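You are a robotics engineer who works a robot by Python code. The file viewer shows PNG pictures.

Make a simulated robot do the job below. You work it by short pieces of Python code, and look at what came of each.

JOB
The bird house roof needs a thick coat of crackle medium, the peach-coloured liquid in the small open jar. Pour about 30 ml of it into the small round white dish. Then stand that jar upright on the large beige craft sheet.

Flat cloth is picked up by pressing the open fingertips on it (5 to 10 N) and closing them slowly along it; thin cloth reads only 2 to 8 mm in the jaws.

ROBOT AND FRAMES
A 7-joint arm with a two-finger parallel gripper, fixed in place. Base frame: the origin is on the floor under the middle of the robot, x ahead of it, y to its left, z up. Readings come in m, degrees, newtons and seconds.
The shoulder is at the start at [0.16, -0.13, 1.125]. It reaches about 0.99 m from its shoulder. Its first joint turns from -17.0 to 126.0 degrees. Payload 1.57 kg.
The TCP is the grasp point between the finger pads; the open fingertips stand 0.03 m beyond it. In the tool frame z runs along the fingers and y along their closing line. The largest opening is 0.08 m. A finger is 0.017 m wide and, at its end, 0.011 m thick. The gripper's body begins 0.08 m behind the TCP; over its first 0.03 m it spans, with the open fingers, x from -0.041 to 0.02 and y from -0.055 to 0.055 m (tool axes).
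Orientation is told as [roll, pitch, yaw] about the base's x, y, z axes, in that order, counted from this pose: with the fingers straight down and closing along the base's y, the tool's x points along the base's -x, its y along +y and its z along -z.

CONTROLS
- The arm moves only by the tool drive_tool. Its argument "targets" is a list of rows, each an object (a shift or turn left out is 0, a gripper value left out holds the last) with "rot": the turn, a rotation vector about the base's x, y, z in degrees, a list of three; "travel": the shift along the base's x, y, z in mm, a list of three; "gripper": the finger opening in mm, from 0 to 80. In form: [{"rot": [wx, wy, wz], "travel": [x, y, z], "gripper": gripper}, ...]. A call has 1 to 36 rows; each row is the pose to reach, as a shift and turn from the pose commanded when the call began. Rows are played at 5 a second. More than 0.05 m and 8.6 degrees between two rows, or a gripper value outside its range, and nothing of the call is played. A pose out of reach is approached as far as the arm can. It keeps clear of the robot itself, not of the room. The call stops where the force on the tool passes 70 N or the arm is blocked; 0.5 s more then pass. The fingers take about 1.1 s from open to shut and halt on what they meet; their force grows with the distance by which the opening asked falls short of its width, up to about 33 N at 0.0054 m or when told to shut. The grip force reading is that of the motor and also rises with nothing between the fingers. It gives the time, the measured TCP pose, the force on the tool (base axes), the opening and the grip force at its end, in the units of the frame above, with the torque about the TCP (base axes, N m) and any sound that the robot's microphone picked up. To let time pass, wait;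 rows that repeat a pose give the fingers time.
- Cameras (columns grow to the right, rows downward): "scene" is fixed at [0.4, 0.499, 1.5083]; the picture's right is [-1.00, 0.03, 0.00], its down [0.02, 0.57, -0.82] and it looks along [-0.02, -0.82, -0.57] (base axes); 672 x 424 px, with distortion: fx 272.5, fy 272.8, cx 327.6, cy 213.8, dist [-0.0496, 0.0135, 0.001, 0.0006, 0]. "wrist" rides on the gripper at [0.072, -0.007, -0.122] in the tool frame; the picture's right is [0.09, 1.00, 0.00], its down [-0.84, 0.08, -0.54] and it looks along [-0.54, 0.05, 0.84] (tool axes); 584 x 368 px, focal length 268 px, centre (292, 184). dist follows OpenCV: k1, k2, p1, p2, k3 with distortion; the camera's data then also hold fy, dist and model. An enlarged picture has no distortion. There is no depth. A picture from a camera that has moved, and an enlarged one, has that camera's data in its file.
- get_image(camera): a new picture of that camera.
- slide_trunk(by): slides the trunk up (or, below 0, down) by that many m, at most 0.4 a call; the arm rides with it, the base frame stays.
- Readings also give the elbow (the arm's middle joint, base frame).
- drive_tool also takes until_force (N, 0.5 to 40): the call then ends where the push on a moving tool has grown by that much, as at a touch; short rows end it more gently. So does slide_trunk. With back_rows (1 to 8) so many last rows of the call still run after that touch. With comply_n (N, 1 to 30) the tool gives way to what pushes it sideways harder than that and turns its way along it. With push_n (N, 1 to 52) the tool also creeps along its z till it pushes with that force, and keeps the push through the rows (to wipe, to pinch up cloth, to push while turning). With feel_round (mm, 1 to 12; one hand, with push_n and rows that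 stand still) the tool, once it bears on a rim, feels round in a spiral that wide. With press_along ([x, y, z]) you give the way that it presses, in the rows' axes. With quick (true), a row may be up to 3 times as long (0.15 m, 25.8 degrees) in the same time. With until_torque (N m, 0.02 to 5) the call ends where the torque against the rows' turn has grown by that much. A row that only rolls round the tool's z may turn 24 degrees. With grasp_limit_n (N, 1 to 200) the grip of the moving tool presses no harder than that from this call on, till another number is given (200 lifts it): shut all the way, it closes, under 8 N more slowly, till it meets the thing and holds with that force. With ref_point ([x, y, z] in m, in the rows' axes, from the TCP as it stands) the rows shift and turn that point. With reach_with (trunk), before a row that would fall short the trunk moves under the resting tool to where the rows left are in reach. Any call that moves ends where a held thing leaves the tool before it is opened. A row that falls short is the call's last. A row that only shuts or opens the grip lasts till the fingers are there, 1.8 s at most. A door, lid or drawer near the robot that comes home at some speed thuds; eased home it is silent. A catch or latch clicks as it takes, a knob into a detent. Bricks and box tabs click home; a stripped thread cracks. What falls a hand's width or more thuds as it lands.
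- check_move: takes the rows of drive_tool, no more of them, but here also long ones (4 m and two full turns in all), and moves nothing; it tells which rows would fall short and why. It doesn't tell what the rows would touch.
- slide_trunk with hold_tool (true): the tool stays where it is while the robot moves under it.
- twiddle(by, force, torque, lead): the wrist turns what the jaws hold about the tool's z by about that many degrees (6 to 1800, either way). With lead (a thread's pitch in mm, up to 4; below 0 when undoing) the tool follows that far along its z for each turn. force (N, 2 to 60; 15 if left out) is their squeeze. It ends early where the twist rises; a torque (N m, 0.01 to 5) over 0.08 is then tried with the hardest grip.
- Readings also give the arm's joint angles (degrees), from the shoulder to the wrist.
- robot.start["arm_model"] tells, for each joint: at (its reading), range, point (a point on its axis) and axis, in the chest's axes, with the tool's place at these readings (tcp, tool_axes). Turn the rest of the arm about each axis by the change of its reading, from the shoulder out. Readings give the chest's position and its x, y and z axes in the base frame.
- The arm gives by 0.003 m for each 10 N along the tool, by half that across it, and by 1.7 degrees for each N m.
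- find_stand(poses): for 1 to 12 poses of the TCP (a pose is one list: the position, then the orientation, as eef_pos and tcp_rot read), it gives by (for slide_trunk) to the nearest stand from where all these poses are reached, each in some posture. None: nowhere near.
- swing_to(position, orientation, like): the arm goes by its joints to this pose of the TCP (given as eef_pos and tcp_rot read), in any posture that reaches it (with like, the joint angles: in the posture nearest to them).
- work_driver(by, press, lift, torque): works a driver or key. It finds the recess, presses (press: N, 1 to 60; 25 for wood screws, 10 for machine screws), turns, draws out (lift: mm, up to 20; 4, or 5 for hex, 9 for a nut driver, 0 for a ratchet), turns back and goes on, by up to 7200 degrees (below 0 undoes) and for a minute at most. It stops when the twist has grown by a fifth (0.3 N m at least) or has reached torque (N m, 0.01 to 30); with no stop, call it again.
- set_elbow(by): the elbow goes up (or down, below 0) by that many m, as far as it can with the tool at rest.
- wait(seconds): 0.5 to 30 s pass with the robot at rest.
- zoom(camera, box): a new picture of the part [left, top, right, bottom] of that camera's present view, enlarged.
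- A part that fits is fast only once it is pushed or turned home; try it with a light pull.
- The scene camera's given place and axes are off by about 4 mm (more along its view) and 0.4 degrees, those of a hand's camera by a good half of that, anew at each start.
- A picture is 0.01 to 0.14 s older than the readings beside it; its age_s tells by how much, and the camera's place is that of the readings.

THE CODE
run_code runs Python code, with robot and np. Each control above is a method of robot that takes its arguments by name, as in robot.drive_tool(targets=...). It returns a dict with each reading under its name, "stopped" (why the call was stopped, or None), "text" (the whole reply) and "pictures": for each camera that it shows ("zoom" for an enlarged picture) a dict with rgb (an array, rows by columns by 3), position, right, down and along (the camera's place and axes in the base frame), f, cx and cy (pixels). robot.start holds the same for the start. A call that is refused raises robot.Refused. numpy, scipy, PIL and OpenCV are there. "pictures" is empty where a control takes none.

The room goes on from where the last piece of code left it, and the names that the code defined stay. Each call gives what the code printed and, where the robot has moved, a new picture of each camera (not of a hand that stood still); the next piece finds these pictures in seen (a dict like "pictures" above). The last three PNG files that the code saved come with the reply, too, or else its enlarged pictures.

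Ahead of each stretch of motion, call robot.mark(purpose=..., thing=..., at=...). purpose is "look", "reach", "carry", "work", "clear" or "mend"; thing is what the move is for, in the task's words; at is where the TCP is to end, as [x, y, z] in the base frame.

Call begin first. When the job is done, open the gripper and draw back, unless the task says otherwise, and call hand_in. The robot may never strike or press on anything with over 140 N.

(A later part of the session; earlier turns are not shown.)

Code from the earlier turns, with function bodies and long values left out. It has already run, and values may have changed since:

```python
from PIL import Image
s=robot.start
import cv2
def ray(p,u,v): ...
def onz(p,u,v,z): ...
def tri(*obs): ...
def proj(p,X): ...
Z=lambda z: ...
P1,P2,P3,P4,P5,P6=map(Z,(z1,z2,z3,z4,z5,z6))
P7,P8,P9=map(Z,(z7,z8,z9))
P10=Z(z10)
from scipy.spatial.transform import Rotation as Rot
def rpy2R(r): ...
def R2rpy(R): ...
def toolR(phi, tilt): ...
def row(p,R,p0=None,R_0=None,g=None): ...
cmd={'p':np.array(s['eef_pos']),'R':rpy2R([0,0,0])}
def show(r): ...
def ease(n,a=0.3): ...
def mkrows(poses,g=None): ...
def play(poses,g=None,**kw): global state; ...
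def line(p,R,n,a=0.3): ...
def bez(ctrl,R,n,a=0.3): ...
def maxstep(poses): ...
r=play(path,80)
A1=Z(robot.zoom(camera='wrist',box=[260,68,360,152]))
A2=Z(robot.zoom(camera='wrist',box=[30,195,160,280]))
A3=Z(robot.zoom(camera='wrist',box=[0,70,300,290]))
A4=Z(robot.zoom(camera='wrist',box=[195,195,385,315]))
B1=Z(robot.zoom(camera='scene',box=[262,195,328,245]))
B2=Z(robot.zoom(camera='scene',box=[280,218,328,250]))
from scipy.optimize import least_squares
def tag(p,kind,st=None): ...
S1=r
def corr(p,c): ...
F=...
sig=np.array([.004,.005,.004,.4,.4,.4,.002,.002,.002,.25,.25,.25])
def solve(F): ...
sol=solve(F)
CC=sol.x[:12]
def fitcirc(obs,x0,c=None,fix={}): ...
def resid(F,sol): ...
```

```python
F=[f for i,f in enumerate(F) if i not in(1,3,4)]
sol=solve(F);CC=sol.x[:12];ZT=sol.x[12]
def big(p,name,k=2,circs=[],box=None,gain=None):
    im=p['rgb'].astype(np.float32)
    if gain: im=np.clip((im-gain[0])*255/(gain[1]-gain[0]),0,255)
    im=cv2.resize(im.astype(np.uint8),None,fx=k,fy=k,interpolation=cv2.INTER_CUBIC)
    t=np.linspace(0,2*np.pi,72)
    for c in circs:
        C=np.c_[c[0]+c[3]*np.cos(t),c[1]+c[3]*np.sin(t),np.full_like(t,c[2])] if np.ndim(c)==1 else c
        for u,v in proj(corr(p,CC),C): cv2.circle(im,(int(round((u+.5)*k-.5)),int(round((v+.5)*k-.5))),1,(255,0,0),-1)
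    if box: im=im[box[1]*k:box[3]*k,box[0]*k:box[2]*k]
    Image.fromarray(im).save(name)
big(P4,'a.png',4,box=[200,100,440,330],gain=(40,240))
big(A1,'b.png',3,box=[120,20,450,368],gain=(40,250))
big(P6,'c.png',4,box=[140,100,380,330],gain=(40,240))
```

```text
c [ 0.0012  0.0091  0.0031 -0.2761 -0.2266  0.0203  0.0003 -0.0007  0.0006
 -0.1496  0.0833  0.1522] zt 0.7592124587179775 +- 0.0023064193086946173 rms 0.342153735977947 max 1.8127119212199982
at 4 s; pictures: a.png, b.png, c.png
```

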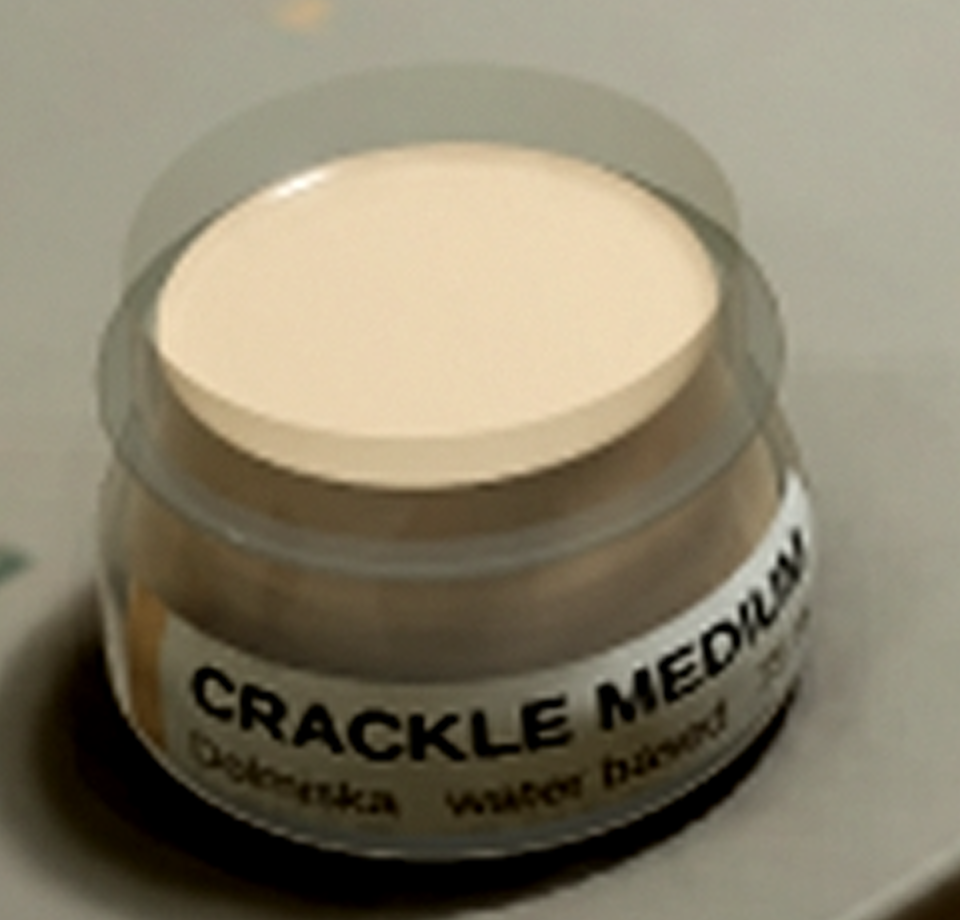

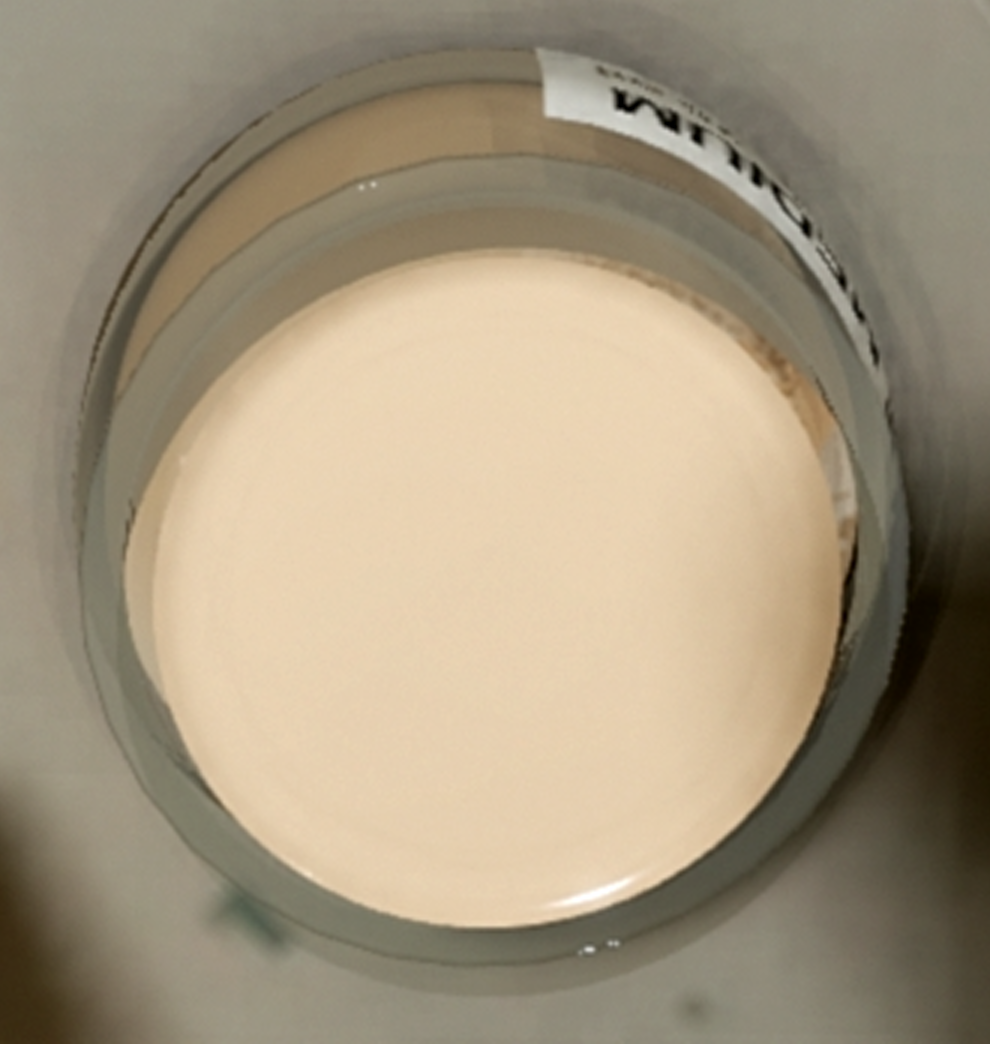

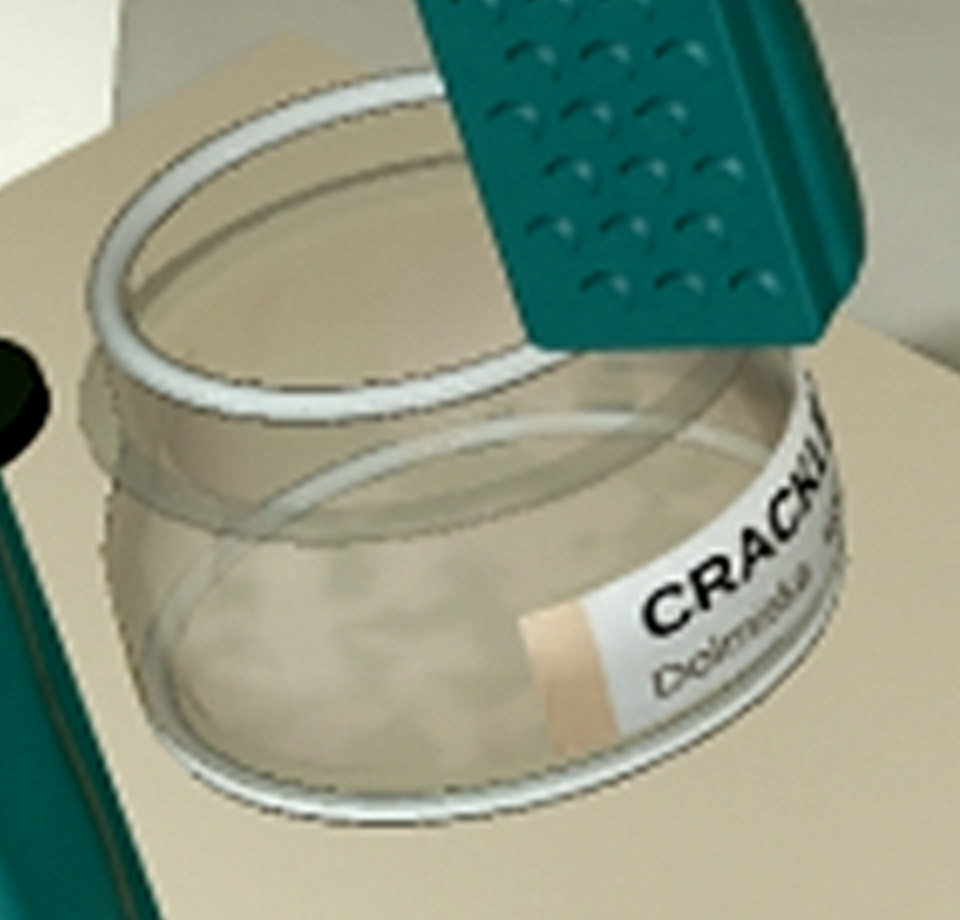

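```python
fa=lambda L:[(200+x/4-.375,100+y/4-.375) for x,y in L]
fb=lambda L:[(120+x/3-.33,20+y/3-.33) for x,y in L]
liq=fitcirc([(P4,fa([(157,330),(720,290),(450,143),(400,437),(250,402),(600,390),(300,175),(620,180)])),(A1,fb([(152,600),(840,580),(530,250),(490,927),(260,835),(740,820),(270,340),(760,360)]))],[.488,-.416,.795,.022]);print('liq',liq)
fl=fitcirc([(P4,fa([(97,375),(787,350),(420,578),(200,515),(650,520)])),(A1,fb([(80,560),(908,560),(520,155),(490,965),(200,870),(800,830)]))],[.488,-.416,.795,.026]);print('flange',fl)
cx,cy=liq[0][:2]
rim=fitcirc([(P4,fa([(460,62),(122,275),(740,225),(250,115),(650,110)])),(A1,fb([(490,995),(350,970),(640,960)]))],[.488,-.416,.80,.024]);print('rim',rim)
bot=fitcirc([(P4,fa([(430,860),(200,790),(680,790),(110,680)])),(A1,fb([(500,48),(300,95),(150,235)]))],[cx,cy,.762,.028],fix={0:cx,1:cy});print('bot',bot)
big(P5,'a.png',4,box=[150,90,410,290],gain=(60,250))
big(A2,'b.png',2,box=[60,30,500,350],gain=(100,255))
big(P4,'c.png',3,circs=[liq[0],fl[0],rim[0],bot[0]],box=[200,100,440,330])
```

```text
liq (array([ 0.4882, -0.4158,  0.7977,  0.0223]), 3.71)
flange (array([ 0.4891, -0.4156,  0.791 ,  0.0279]), 1.35)
rim (array([ 0.4892, -0.4159,  0.8014,  0.025 ]), 0.56)
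bot (array([ 0.4882, -0.4158,  0.7616,  0.0279]), 2.37)
at 4 s; pictures: a.png, b.png, c.png
```

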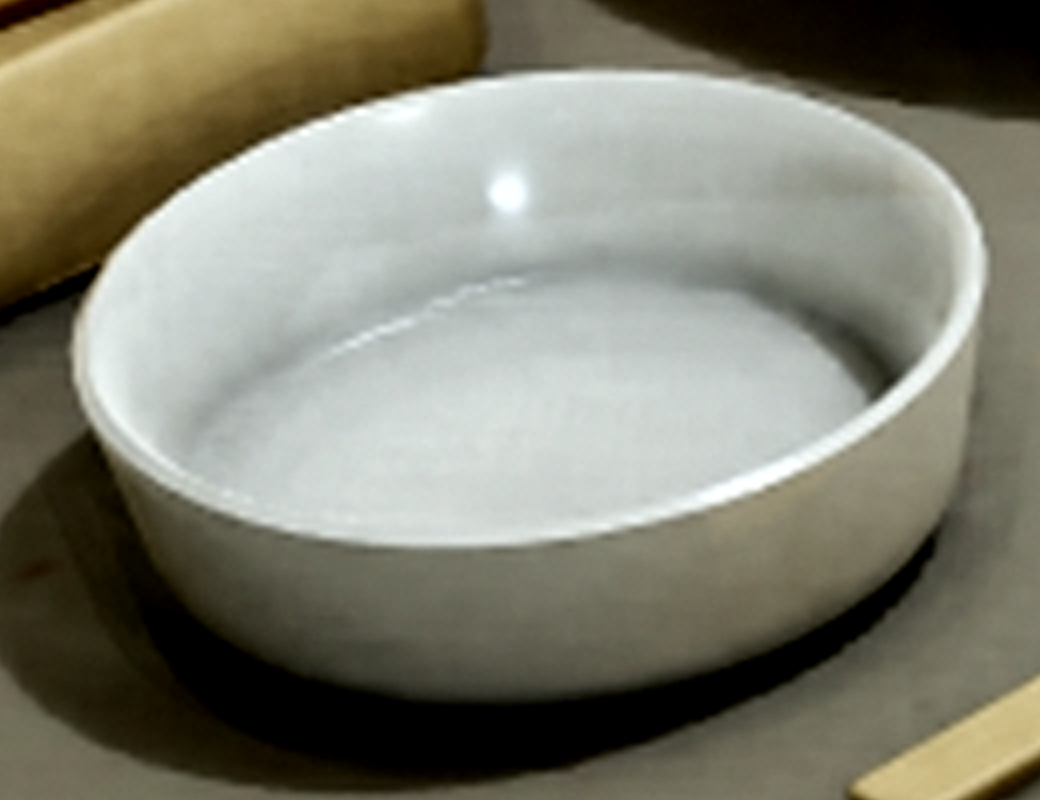

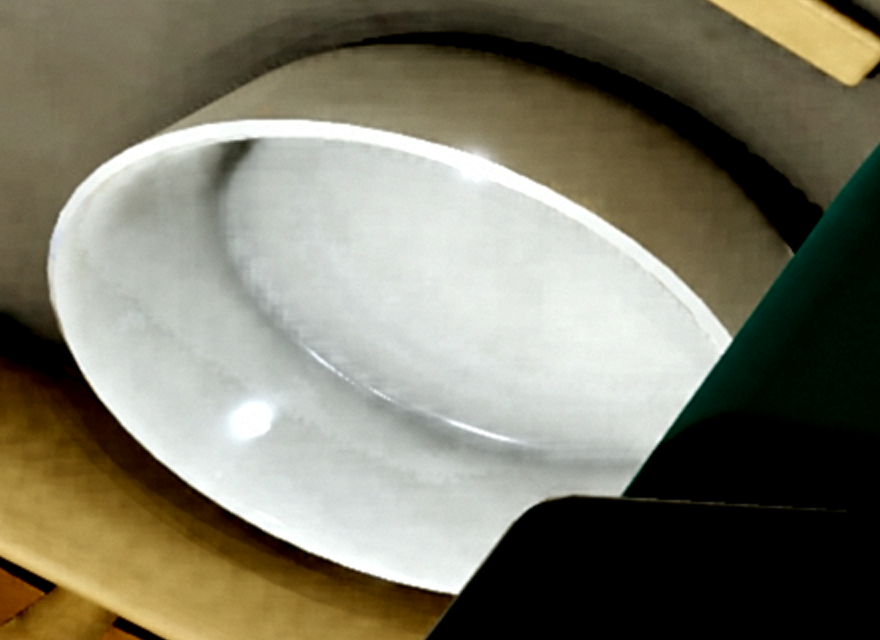

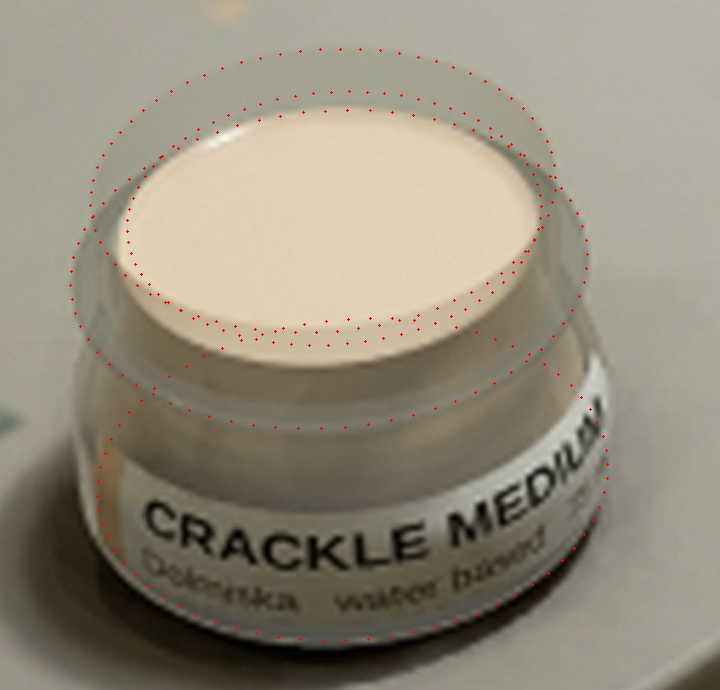

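```python
liq=fitcirc([(P4,fa([(157,330),(720,290),(450,143),(400,490),(250,447),(600,438),(300,175),(620,180)])),(A1,fb([(125,580),(490,927),(260,835),(740,820)]))],[.488,-.416,.795,.022]);print('liq',liq)
rin=fitcirc([(P4,fa([(400,437),(250,402),(600,390)])),(A1,fb([(152,600),(840,580),(530,250),(270,340),(760,360)]))],[.489,-.416,.80,.023]);print('rim inner',rin)
fa5=lambda L:[(150+x/4-.375,90+y/4-.375) for x,y in L]
fb2=lambda L:[(60+x/2-.25,30+y/2-.25) for x,y in L]
drim=fitcirc([(P5,fa5([(73,355),(987,265),(610,69),(440,548),(200,182),(860,112),(200,503),(760,490),(930,385),(400,92)])),(A2,fb2([(48,270),(280,119),(120,153),(480,158),(660,262),(100,400),(250,522),(440,592)]))],[.675,-.66,.786,.047]);print('dish rim',drim)
dx,dy=drim[0][:2]
dfl=fitcirc([(P5,fa5([(340,352),(430,310),(520,282),(620,272),(750,295),(870,385),(200,440)])),(A2,fb2([(315,357),(390,398),(470,430),(520,443),(228,220),(245,280),(245,150),(620,460)]))],[dx,dy,.763,.038]);print('dish floor',dfl)
dbo=fitcirc([(P5,fa5([(500,701),(300,675),(750,655),(920,545),(180,600)])),(A2,fb2([(420,44),(550,72),(680,142),(320,55)]))],[dx,dy,.763,.04],fix={0:dx,1:dy});print('dish outer bottom',dbo)
big(P4,'c.png',3,circs=[liq[0],rin[0],[.4892,-.4158,.770,.0295]],box=[200,100,440,330])
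big(P5,'a.png',3,circs=[drim[0],dfl[0]],box=[150,90,410,290])
big(A1,'b.png',3,circs=[liq[0],rin[0],[.4892,-.4158,.770,.0295]],box=[120,20,450,368])
```

```text
liq (array([ 0.489 , -0.4163,  0.7949,  0.023 ]), 2.2)
rim inner (array([ 0.4876, -0.416 ,  0.7998,  0.0224]), 1.33)
dish rim (array([ 0.6728, -0.6601,  0.7869,  0.047 ]), 0.45)
dish floor (array([ 0.6755, -0.6634,  0.7644,  0.0369]), 2.11)
dish outer bottom (array([ 0.6728, -0.6601,  0.7651,  0.0422]), 0.95)
at 4 s; pictures: c.png, a.png, b.png
```

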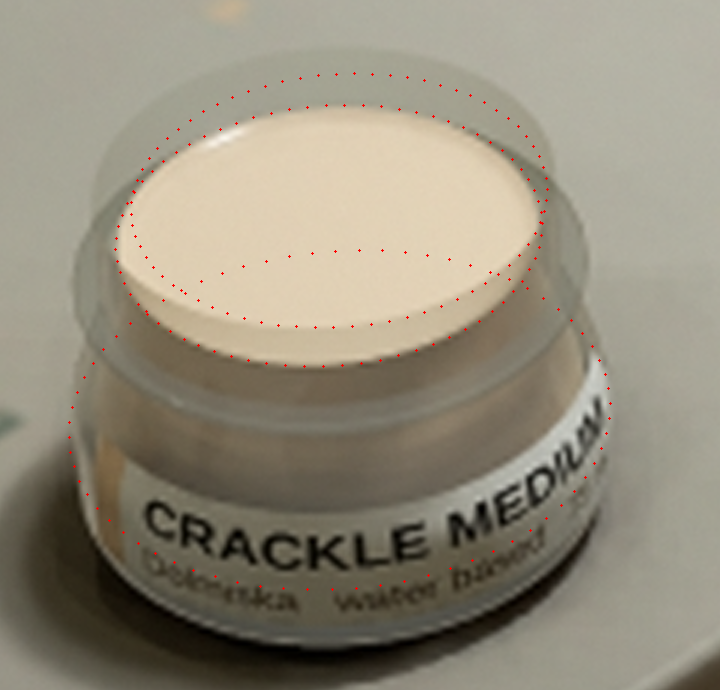

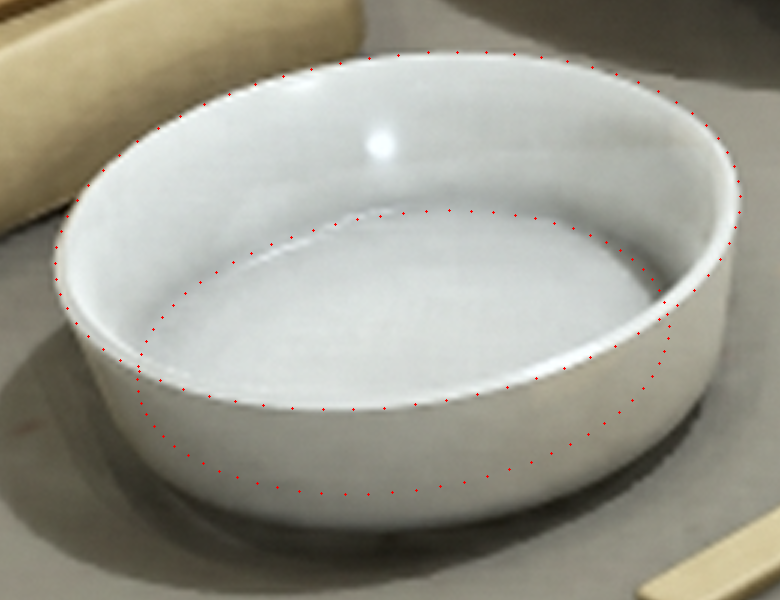

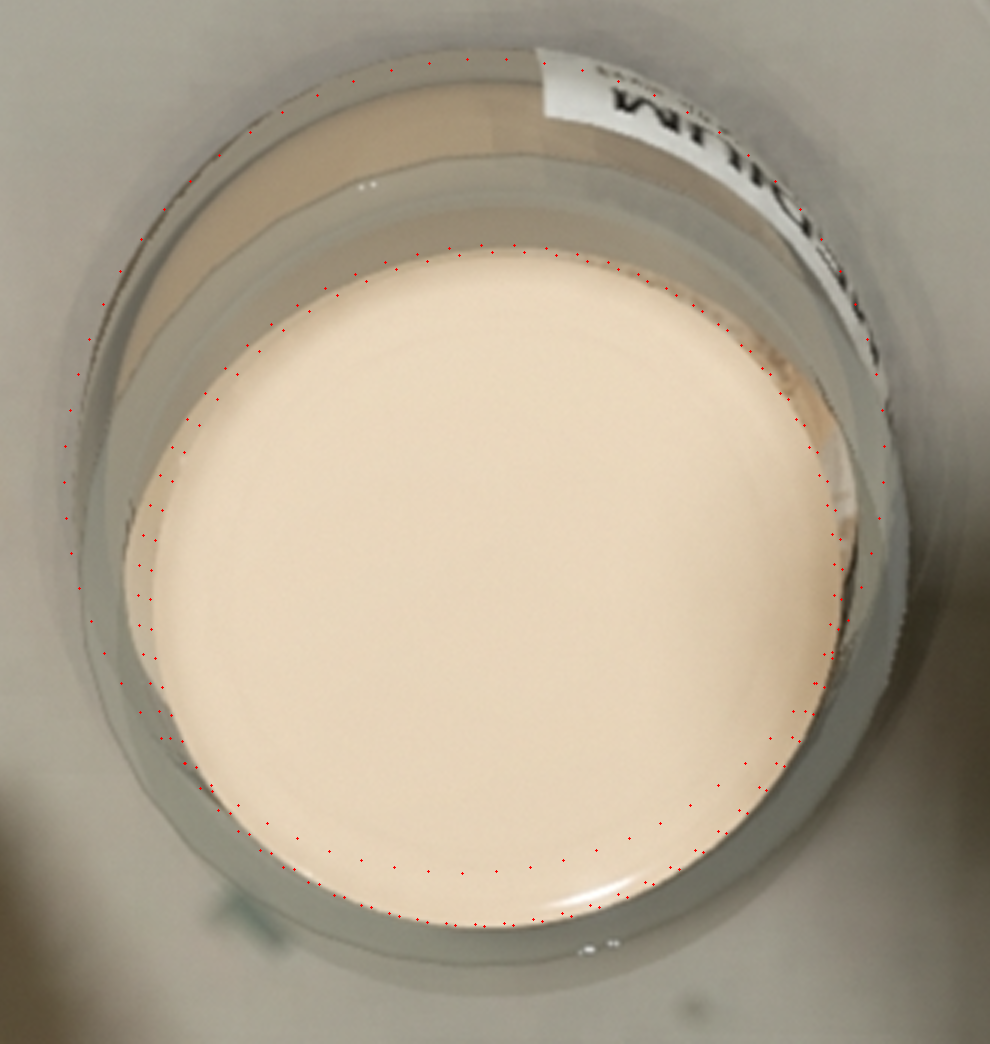

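```python
JAR=np.array([0.4892,-0.4159]);DISH=np.array([0.6728,-0.6601])
G=np.array([JAR[0],JAR[1]+0.0005,0.7965])
path=bez([[G[0],G[1],0.875],[G[0],G[1],0.85],G],toolR(180,0),9,0.4)
print(maxstep(path))
robot.mark(purpose='reach',thing='small open jar of crackle medium',at=G.tolist())
r=play(path,80)
S2=r
C1=tag(Z(robot.zoom(camera='wrist',box=[190,80,400,260])),'w',r)
C2=tag(Z(robot.zoom(camera='scene',box=[280,218,328,250])),'s')
big(C1,'a.png',2,circs=[liq[0],rim[0],fl[0]])
big(C2,'b.png',2)
```

```text
0.01962848847952285
{'stopped': None, 'time': 6.3, 'eef_pos': [0.489, -0.4158, 0.7973], 'tcp_rot': [-0.2, 0.1, 0.1], 'contact_force': [-0.1, -0.4, -1.0], 'wrist_torque': [0.01, 0.0, 0.0], 'opening': 0.0798, 'grasp_force': 0.1, 'joint angles': [40.8, 48.1, -0.2, 120.4, 0.3, 11.5, -41.3]}
{"joints allow a turn about the tool's z of": [280.0, -200.0]}
at 6 s; pictures: scene, wrist, a.png, b.png
```

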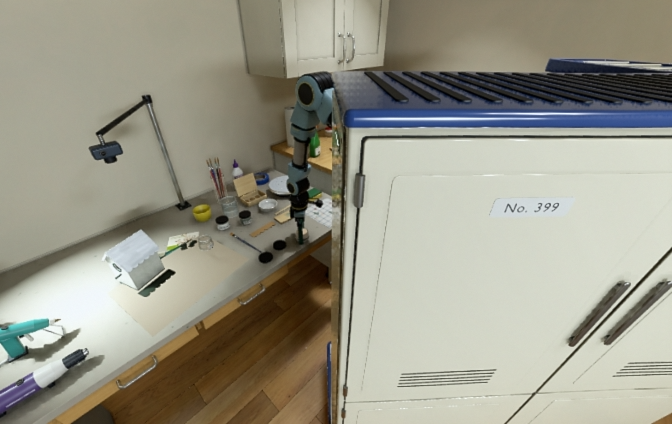

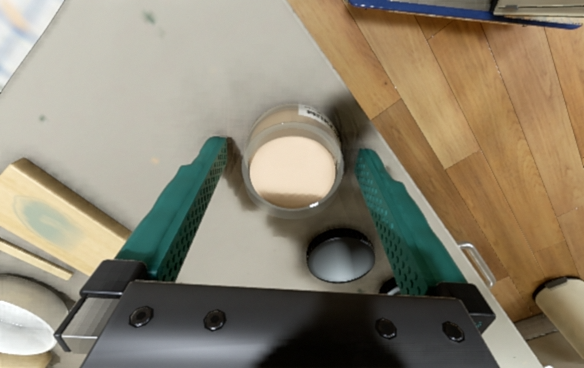

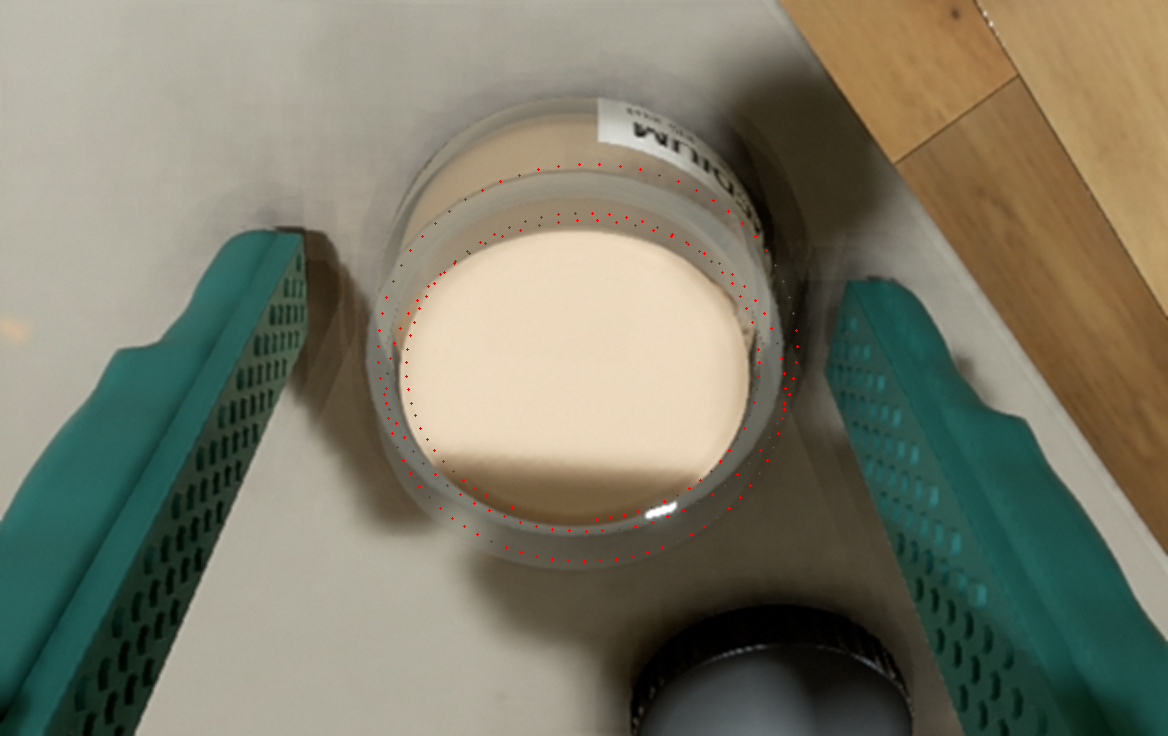

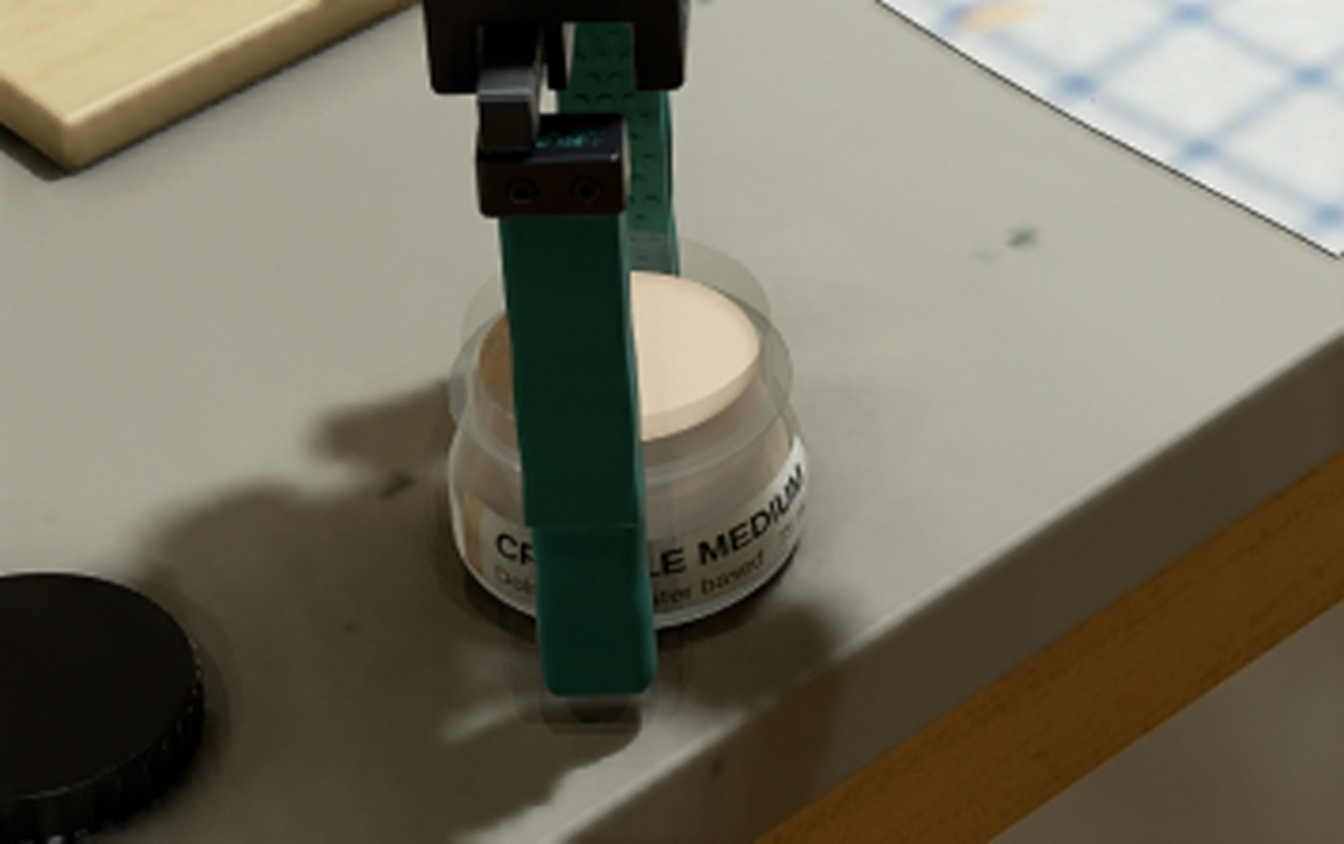

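```python
Rt=rpy2R(S2['tcp_rot']);tp=np.array(S2['eef_pos'])
def T(*v): return tp+Rt@np.array(v)
for nm,pt in dict(nearL=(-.0085,.051,.03),nearR=(.0085,.051,.03),farL=(-.0085,-.04,0.0),farR=(.0085,-.04,0.0)).items(): print(nm,proj(corr(C2,CC),T(*pt))*2)
for pt in [(.0085,-.04,.03),(.0085,.04,.03),(-.0085,-.04,.03),(-.0085,.04,.03)]: print(pt,proj(corr(C1,CC),T(*pt))*2,proj(C1,T(*pt))*2)
h=lambda L:[(x/2-.25,y/2-.25) for x,y in L]
flobs=[(P4,fa([(97,375),(787,350),(420,578),(200,515),(650,520)])),(A1,fb([(80,560),(908,560),(520,155),(490,965),(200,870),(800,830)])),(C1,h([(367,350),(783,365),(590,171),(570,534),(450,212),(720,222)]))]
print(fitcirc(flobs,[.488,-.416,.79,.027]));print(fitcirc(flobs[1:],[.488,-.416,.79,.027]));print(fitcirc(flobs[2:],[.488,-.416,.79,.027],fix={2:.791}))
print(tri((corr(A3,CC),359,78),(corr(C1,CC),5,164)))
C3=tag(Z(robot.zoom(camera='wrist',box=[236,98,352,226])),'w',S2);big(C3,'a.png',3,box=[110,0,480,368],gain=(60,250))
```

```text
nearL [[558.9901 694.2186]]
nearR [[666.4412 691.7328]]
farL [[578.0893 198.0293]]
farR [[680.3127 195.8077]]
(0.0085, -0.04, 0.03) [[315.0235 213.4812]] [[312.3821 207.2711]]
(0.0085, 0.04, 0.03) [[853.7374 256.7026]] [[850.0428 252.4365]]
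(-0.0085, -0.04, 0.03) [[319.2728 317.2779]] [[316.502  311.1018]]
(-0.0085, 0.04, 0.03) [[829.4157 355.7386]] [[825.6429 351.4431]]
(array([ 0.4895, -0.416 ,  0.7909,  0.0278]), 2.52)
(array([ 0.4881, -0.4164,  0.7948,  0.0273]), 2.28)
(array([ 0.4901, -0.417 ,  0.791 ,  0.0277]), 0.59)
(array([ 0.5046, -0.5043,  0.7661]), [0.0003, 0.0003])
at 6 s; pictures: a.png
```

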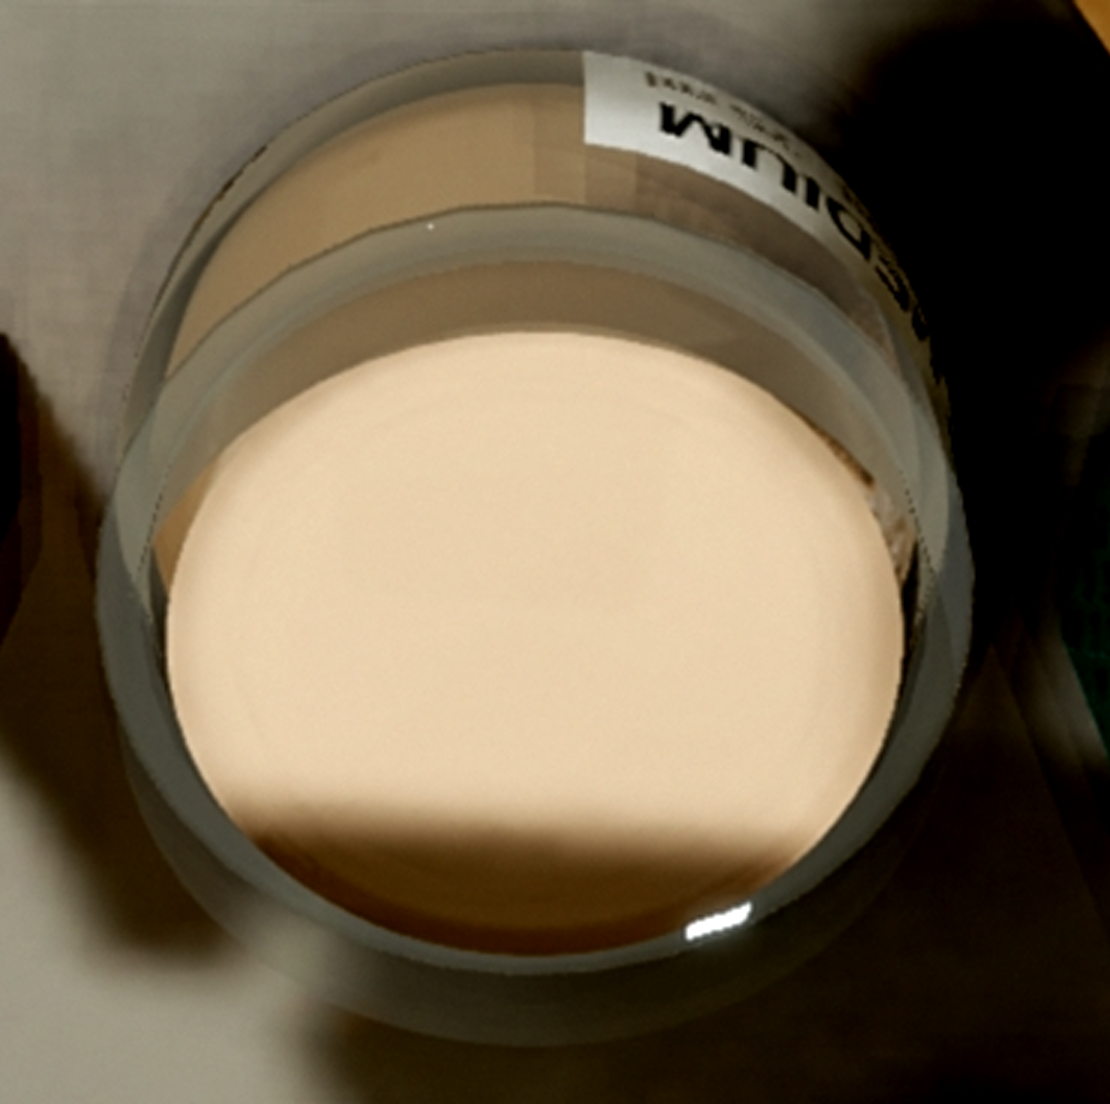

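```python
robot.mark(purpose='reach',thing='small open jar of crackle medium',at=G.tolist())
r=play([(cmd['p'],cmd['R'])]*3,[64,58,45],grasp_limit_n=22)
S3=r
D1=tag(Z(robot.zoom(camera='wrist',box=[200,90,390,235])),'w',r)
D2=tag(Z(robot.zoom(camera='scene',box=[280,218,328,250])),'s')
D3=tag(Z(robot.zoom(camera='wrist',box=[0,0,260,340])),'w',r)
```

```text
{'stopped': None, 'time': 8.1, 'eef_pos': [0.49, -0.417, 0.7969], 'tcp_rot': [0.2, 0.3, 0.0], 'contact_force': [0.1, 0.0, -0.2], 'wrist_torque': [-0.01, 0.02, 0.03], 'opening': 0.0541, 'grasp_force': 19.5, 'joint angles': [40.7, 48.1, -0.2, 120.2, 0.3, 11.9, -41.2]}
{'mean force': [0.12, -0.07, 0.03], "joints allow a turn about the tool's z of": [280.0, -200.0]}
at 8 s; pictures: scene, wrist, 044_zoom.png, 045_zoom.png, 046_zoom.png
```

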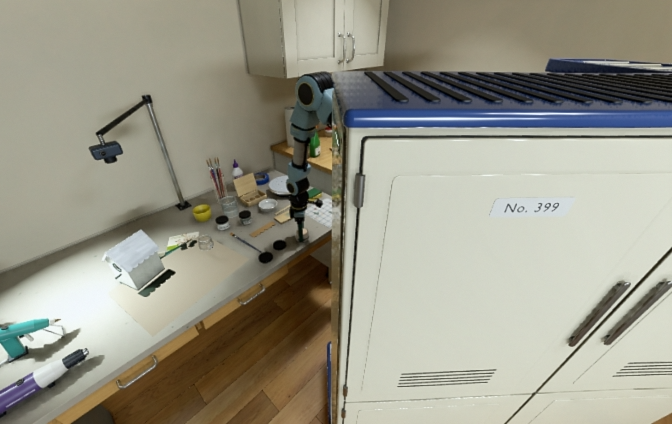

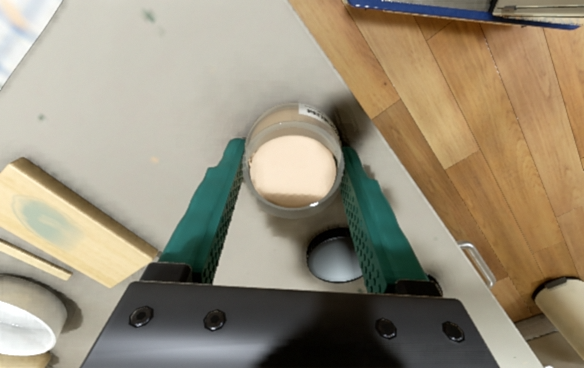

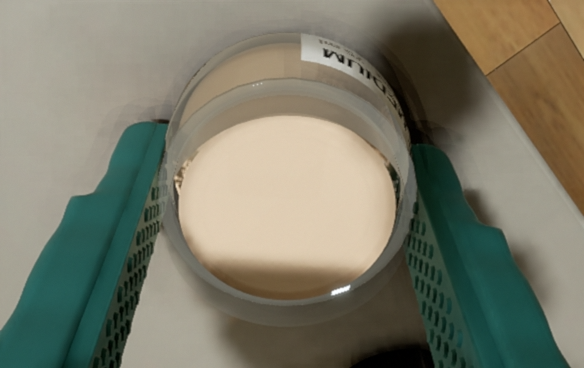

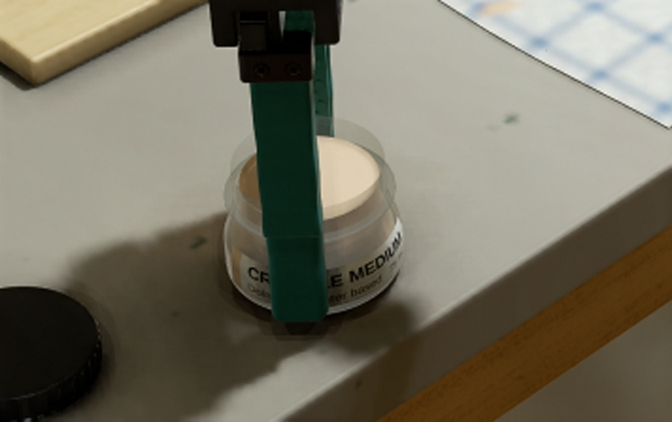

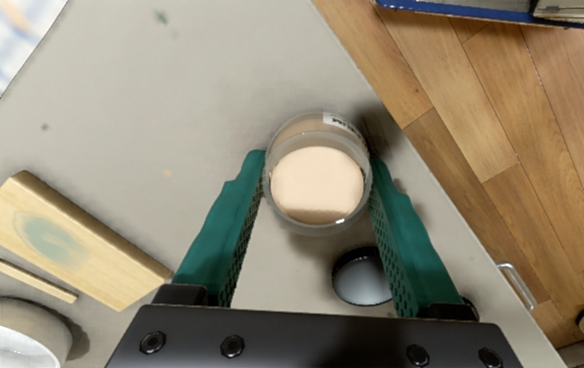

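```python
def vol_keep(th,prof,head=0):
    zz=np.linspace(prof[0][0],prof[-1][0],400);rr=np.interp(zz,*zip(*prof));H_,rl=prof[-1]
    if th<1e-3: return np.trapezoid(np.pi*rr**2,zz)/1000
    t=np.radians(th)
    # liquid where z <= H+head/cos - (rl-x)*tan  -> x >= x0
    x0=rl-(H_+head/np.cos(t)-zz)/np.tan(t);a=np.clip(x0/rr,-1,1)
    return np.trapezoid(rr**2*(np.arccos(a)-a*np.sqrt(1-a*a)),zz)/1000
def vol_up(h_,prof):
    zz=np.linspace(prof[0][0],h_,400);return np.trapezoid(np.pi*np.interp(zz,*zip(*prof))**2,zz)/1000
profA=[(2.5,25.5),(4,26.5),(20,26.5),(30,23),(42,23)]
profB=[(2.5,23),(42,23)]
for pr in (profA,profB):
    V0=vol_up(35.5,pr);print('V0',V0,'full',vol_keep(0,pr),[(th,round(V0-vol_keep(th,pr),1)) for th in range(10,65,5)])
# jar geometry in the tool frame
JB=0.7965-0.760   # jar bottom under the TCP
JX=0.002          # jar axis towards tool +x
LIP=np.array([JX+0.024,0,-(0.042-JB)])
def pourpose(th,lipx,lipy,clear=0.010,rimz=0.787):
    R=toolR(180,th)
    low=min((R@np.array([JX+0.028,0,JB]))[2],(R@np.array([JX+0.0285,0,JB-0.02]))[2])
    lip=R@LIP
    return np.array([lipx-lip[0],lipy,rimz+clear-low]),R
for th in (0,5,10,15,25,35,45,55):
    p,R=pourpose(th,DISH[0]-0.003,DISH[1]);w=p-R[:,2]*0.225
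    print(th,p,'lip z',(p+R@LIP)[2],'wrist dist',np.linalg.norm(w-[0.16,-0.1317,1.1245]))
```

```text
V0 66.90161257204143 full 77.70395302443187 [(10, np.float64(-4.1)), (15, np.float64(-0.6)), (20, np.float64(3.2)), (25, np.float64(7.7)), (30, np.float64(12.8)), (35, np.float64(18.7)), (40, np.float64(25.5)), (45, np.float64(32.3)), (50, np.float64(38.3)), (55, np.float64(43.6)), (60, np.float64(48.2))]
V0 54.842782953717006 full 65.64514929308554 [(10, np.float64(-4.1)), (15, np.float64(-0.6)), (20, np.float64(3.1)), (25, np.float64(7.0)), (30, np.float64(11.3)), (35, np.float64(16.0)), (40, np.float64(21.3)), (45, np.float64(27.0)), (50, np.float64(32.4)), (55, np.float64(37.0)), (60, np.float64(41.1))]
0 [ 0.6958 -0.6601  0.8335] lip z 0.8390000000000001 wrist dist 0.7554099549251386
5 [ 0.6962 -0.6601  0.836 ] lip z 0.839188800290844 wrist dist 0.7417522172038131
10 [ 0.6964 -0.6601  0.8382] lip z 0.8390565183371805 wrist dist 0.7284898238344818
15 [ 0.6963 -0.6601  0.84  ] lip z 0.838604160884551 wrist dist 0.7157498716517734
25 [ 0.6957 -0.6601  0.8428] lip z 0.8367554001025022 wrist dist 0.6923803551876092
35 [ 0.6943 -0.6601  0.8441] lip z 0.8336986916055419 wrist dist 0.6727734683713771
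45 [ 0.6921 -0.6601  0.844 ] lip z 0.8295269119345813 wrist dist 0.6580649657618725
55 [ 0.6892 -0.6601  0.8425] lip z 0.8243668185038999 wrist dist 0.6492750050885228
at 8 s; pictures: none, as the robot has not moved
```

```python
E=np.array([0.680,DISH[1],0.843])
path=bez([[G[0],G[1],0.875],[0.56,-0.51,0.875],[0.64,-0.61,0.86],E],toolR(180,0),22,0.35)
n=len(path)
path=[(p,toolR(180,4*(0.5-0.5*np.cos(np.pi*np.clip((i+1-12)/(n-12),0,1))))) for i,(p,_) in enumerate(path)]
P=np.array([cmd['p']]+[p for p,_ in path]);print(np.abs(np.diff(P,2,axis=0)).max(0)/0.04,maxstep(path))
chk=robot.check_move(targets=mkrows(path))['text'];print(chk)
if 'every row' in chk:
    robot.mark(purpose='carry',thing='jar of crackle medium to the small round white dish',at=E.tolist())
    r=play(path)
    S4=r
    E1=tag(Z(robot.zoom(camera='wrist',box=[180,50,410,240])),'w',r)
    E2=tag(Z(robot.zoom(camera='scene',box=[237,177,301,222])),'s')
    big(E1,'a.png',2,circs=[drim[0]]);big(E2,'b.png',2,circs=[drim[0]])
```

```text
[0.1078 0.1416 0.1078] 0.02414831622191463
every row is in reach
{'stopped': None, 'time': 12.8, 'eef_pos': [0.6812, -0.6602, 0.8431], 'tcp_rot': [0.1, -3.9, 0.0], 'contact_force': [0.3, -0.7, -1.4], 'wrist_torque': [-0.01, -0.03, 0.02], 'opening': 0.054, 'grasp_force': 19.0, 'joint angles': [47.1, 73.7, 1.7, 44.1, 1.6, 59.5, -47.4]}
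{"joints allow a turn about the tool's z of": [240.0, -140.0]}
at 13 s; pictures: scene, wrist, a.png, b.png
```

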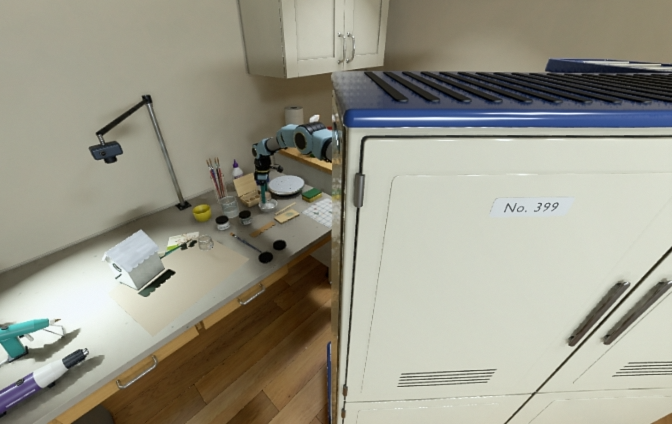

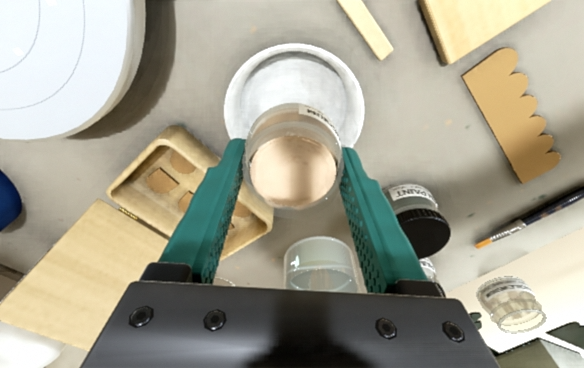

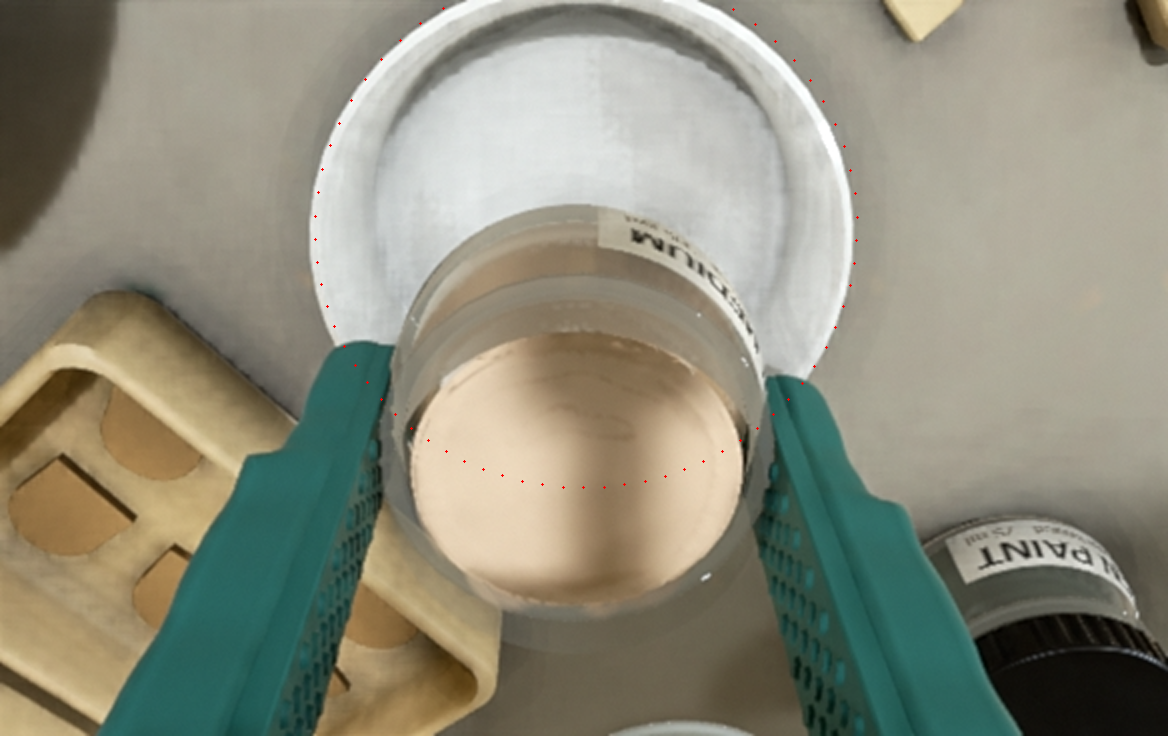

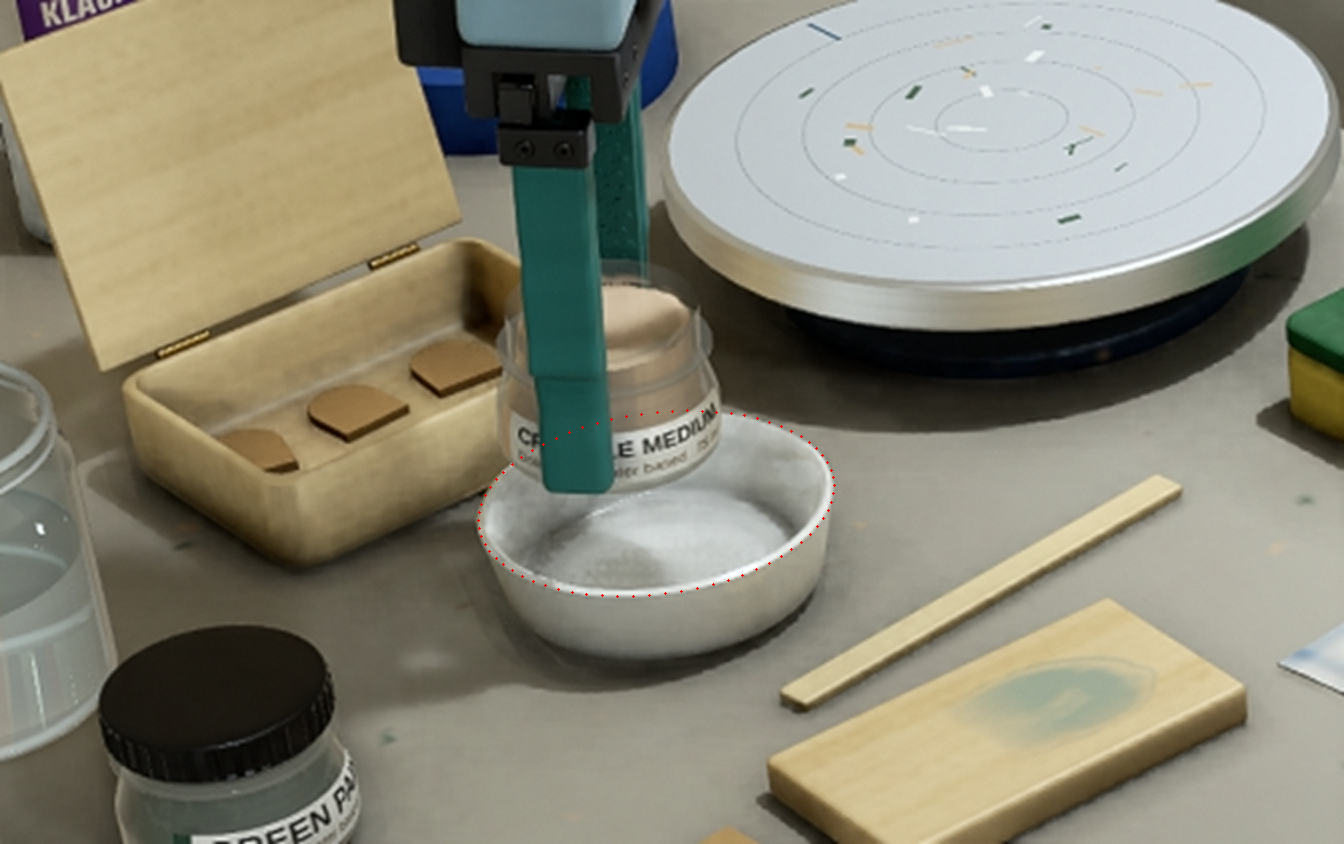

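```python
E3=tag(Z(robot.zoom(camera='wrist',box=[214,36,376,156])),'w',S4)
E4=tag(Z(robot.zoom(camera='scene',box=[252,192,284,216])),'s')
E5=tag(Z(robot.zoom(camera='wrist',box=[240,96,350,216])),'w',S4)
big(E3,'a.png',2,gain=(110,255));big(E4,'b.png',2,gain=(40,240));big(E5,'c.png',3,box=[110,0,480,368],gain=(60,250))
```

```text
at 16 s; pictures: a.png, b.png, c.png
```

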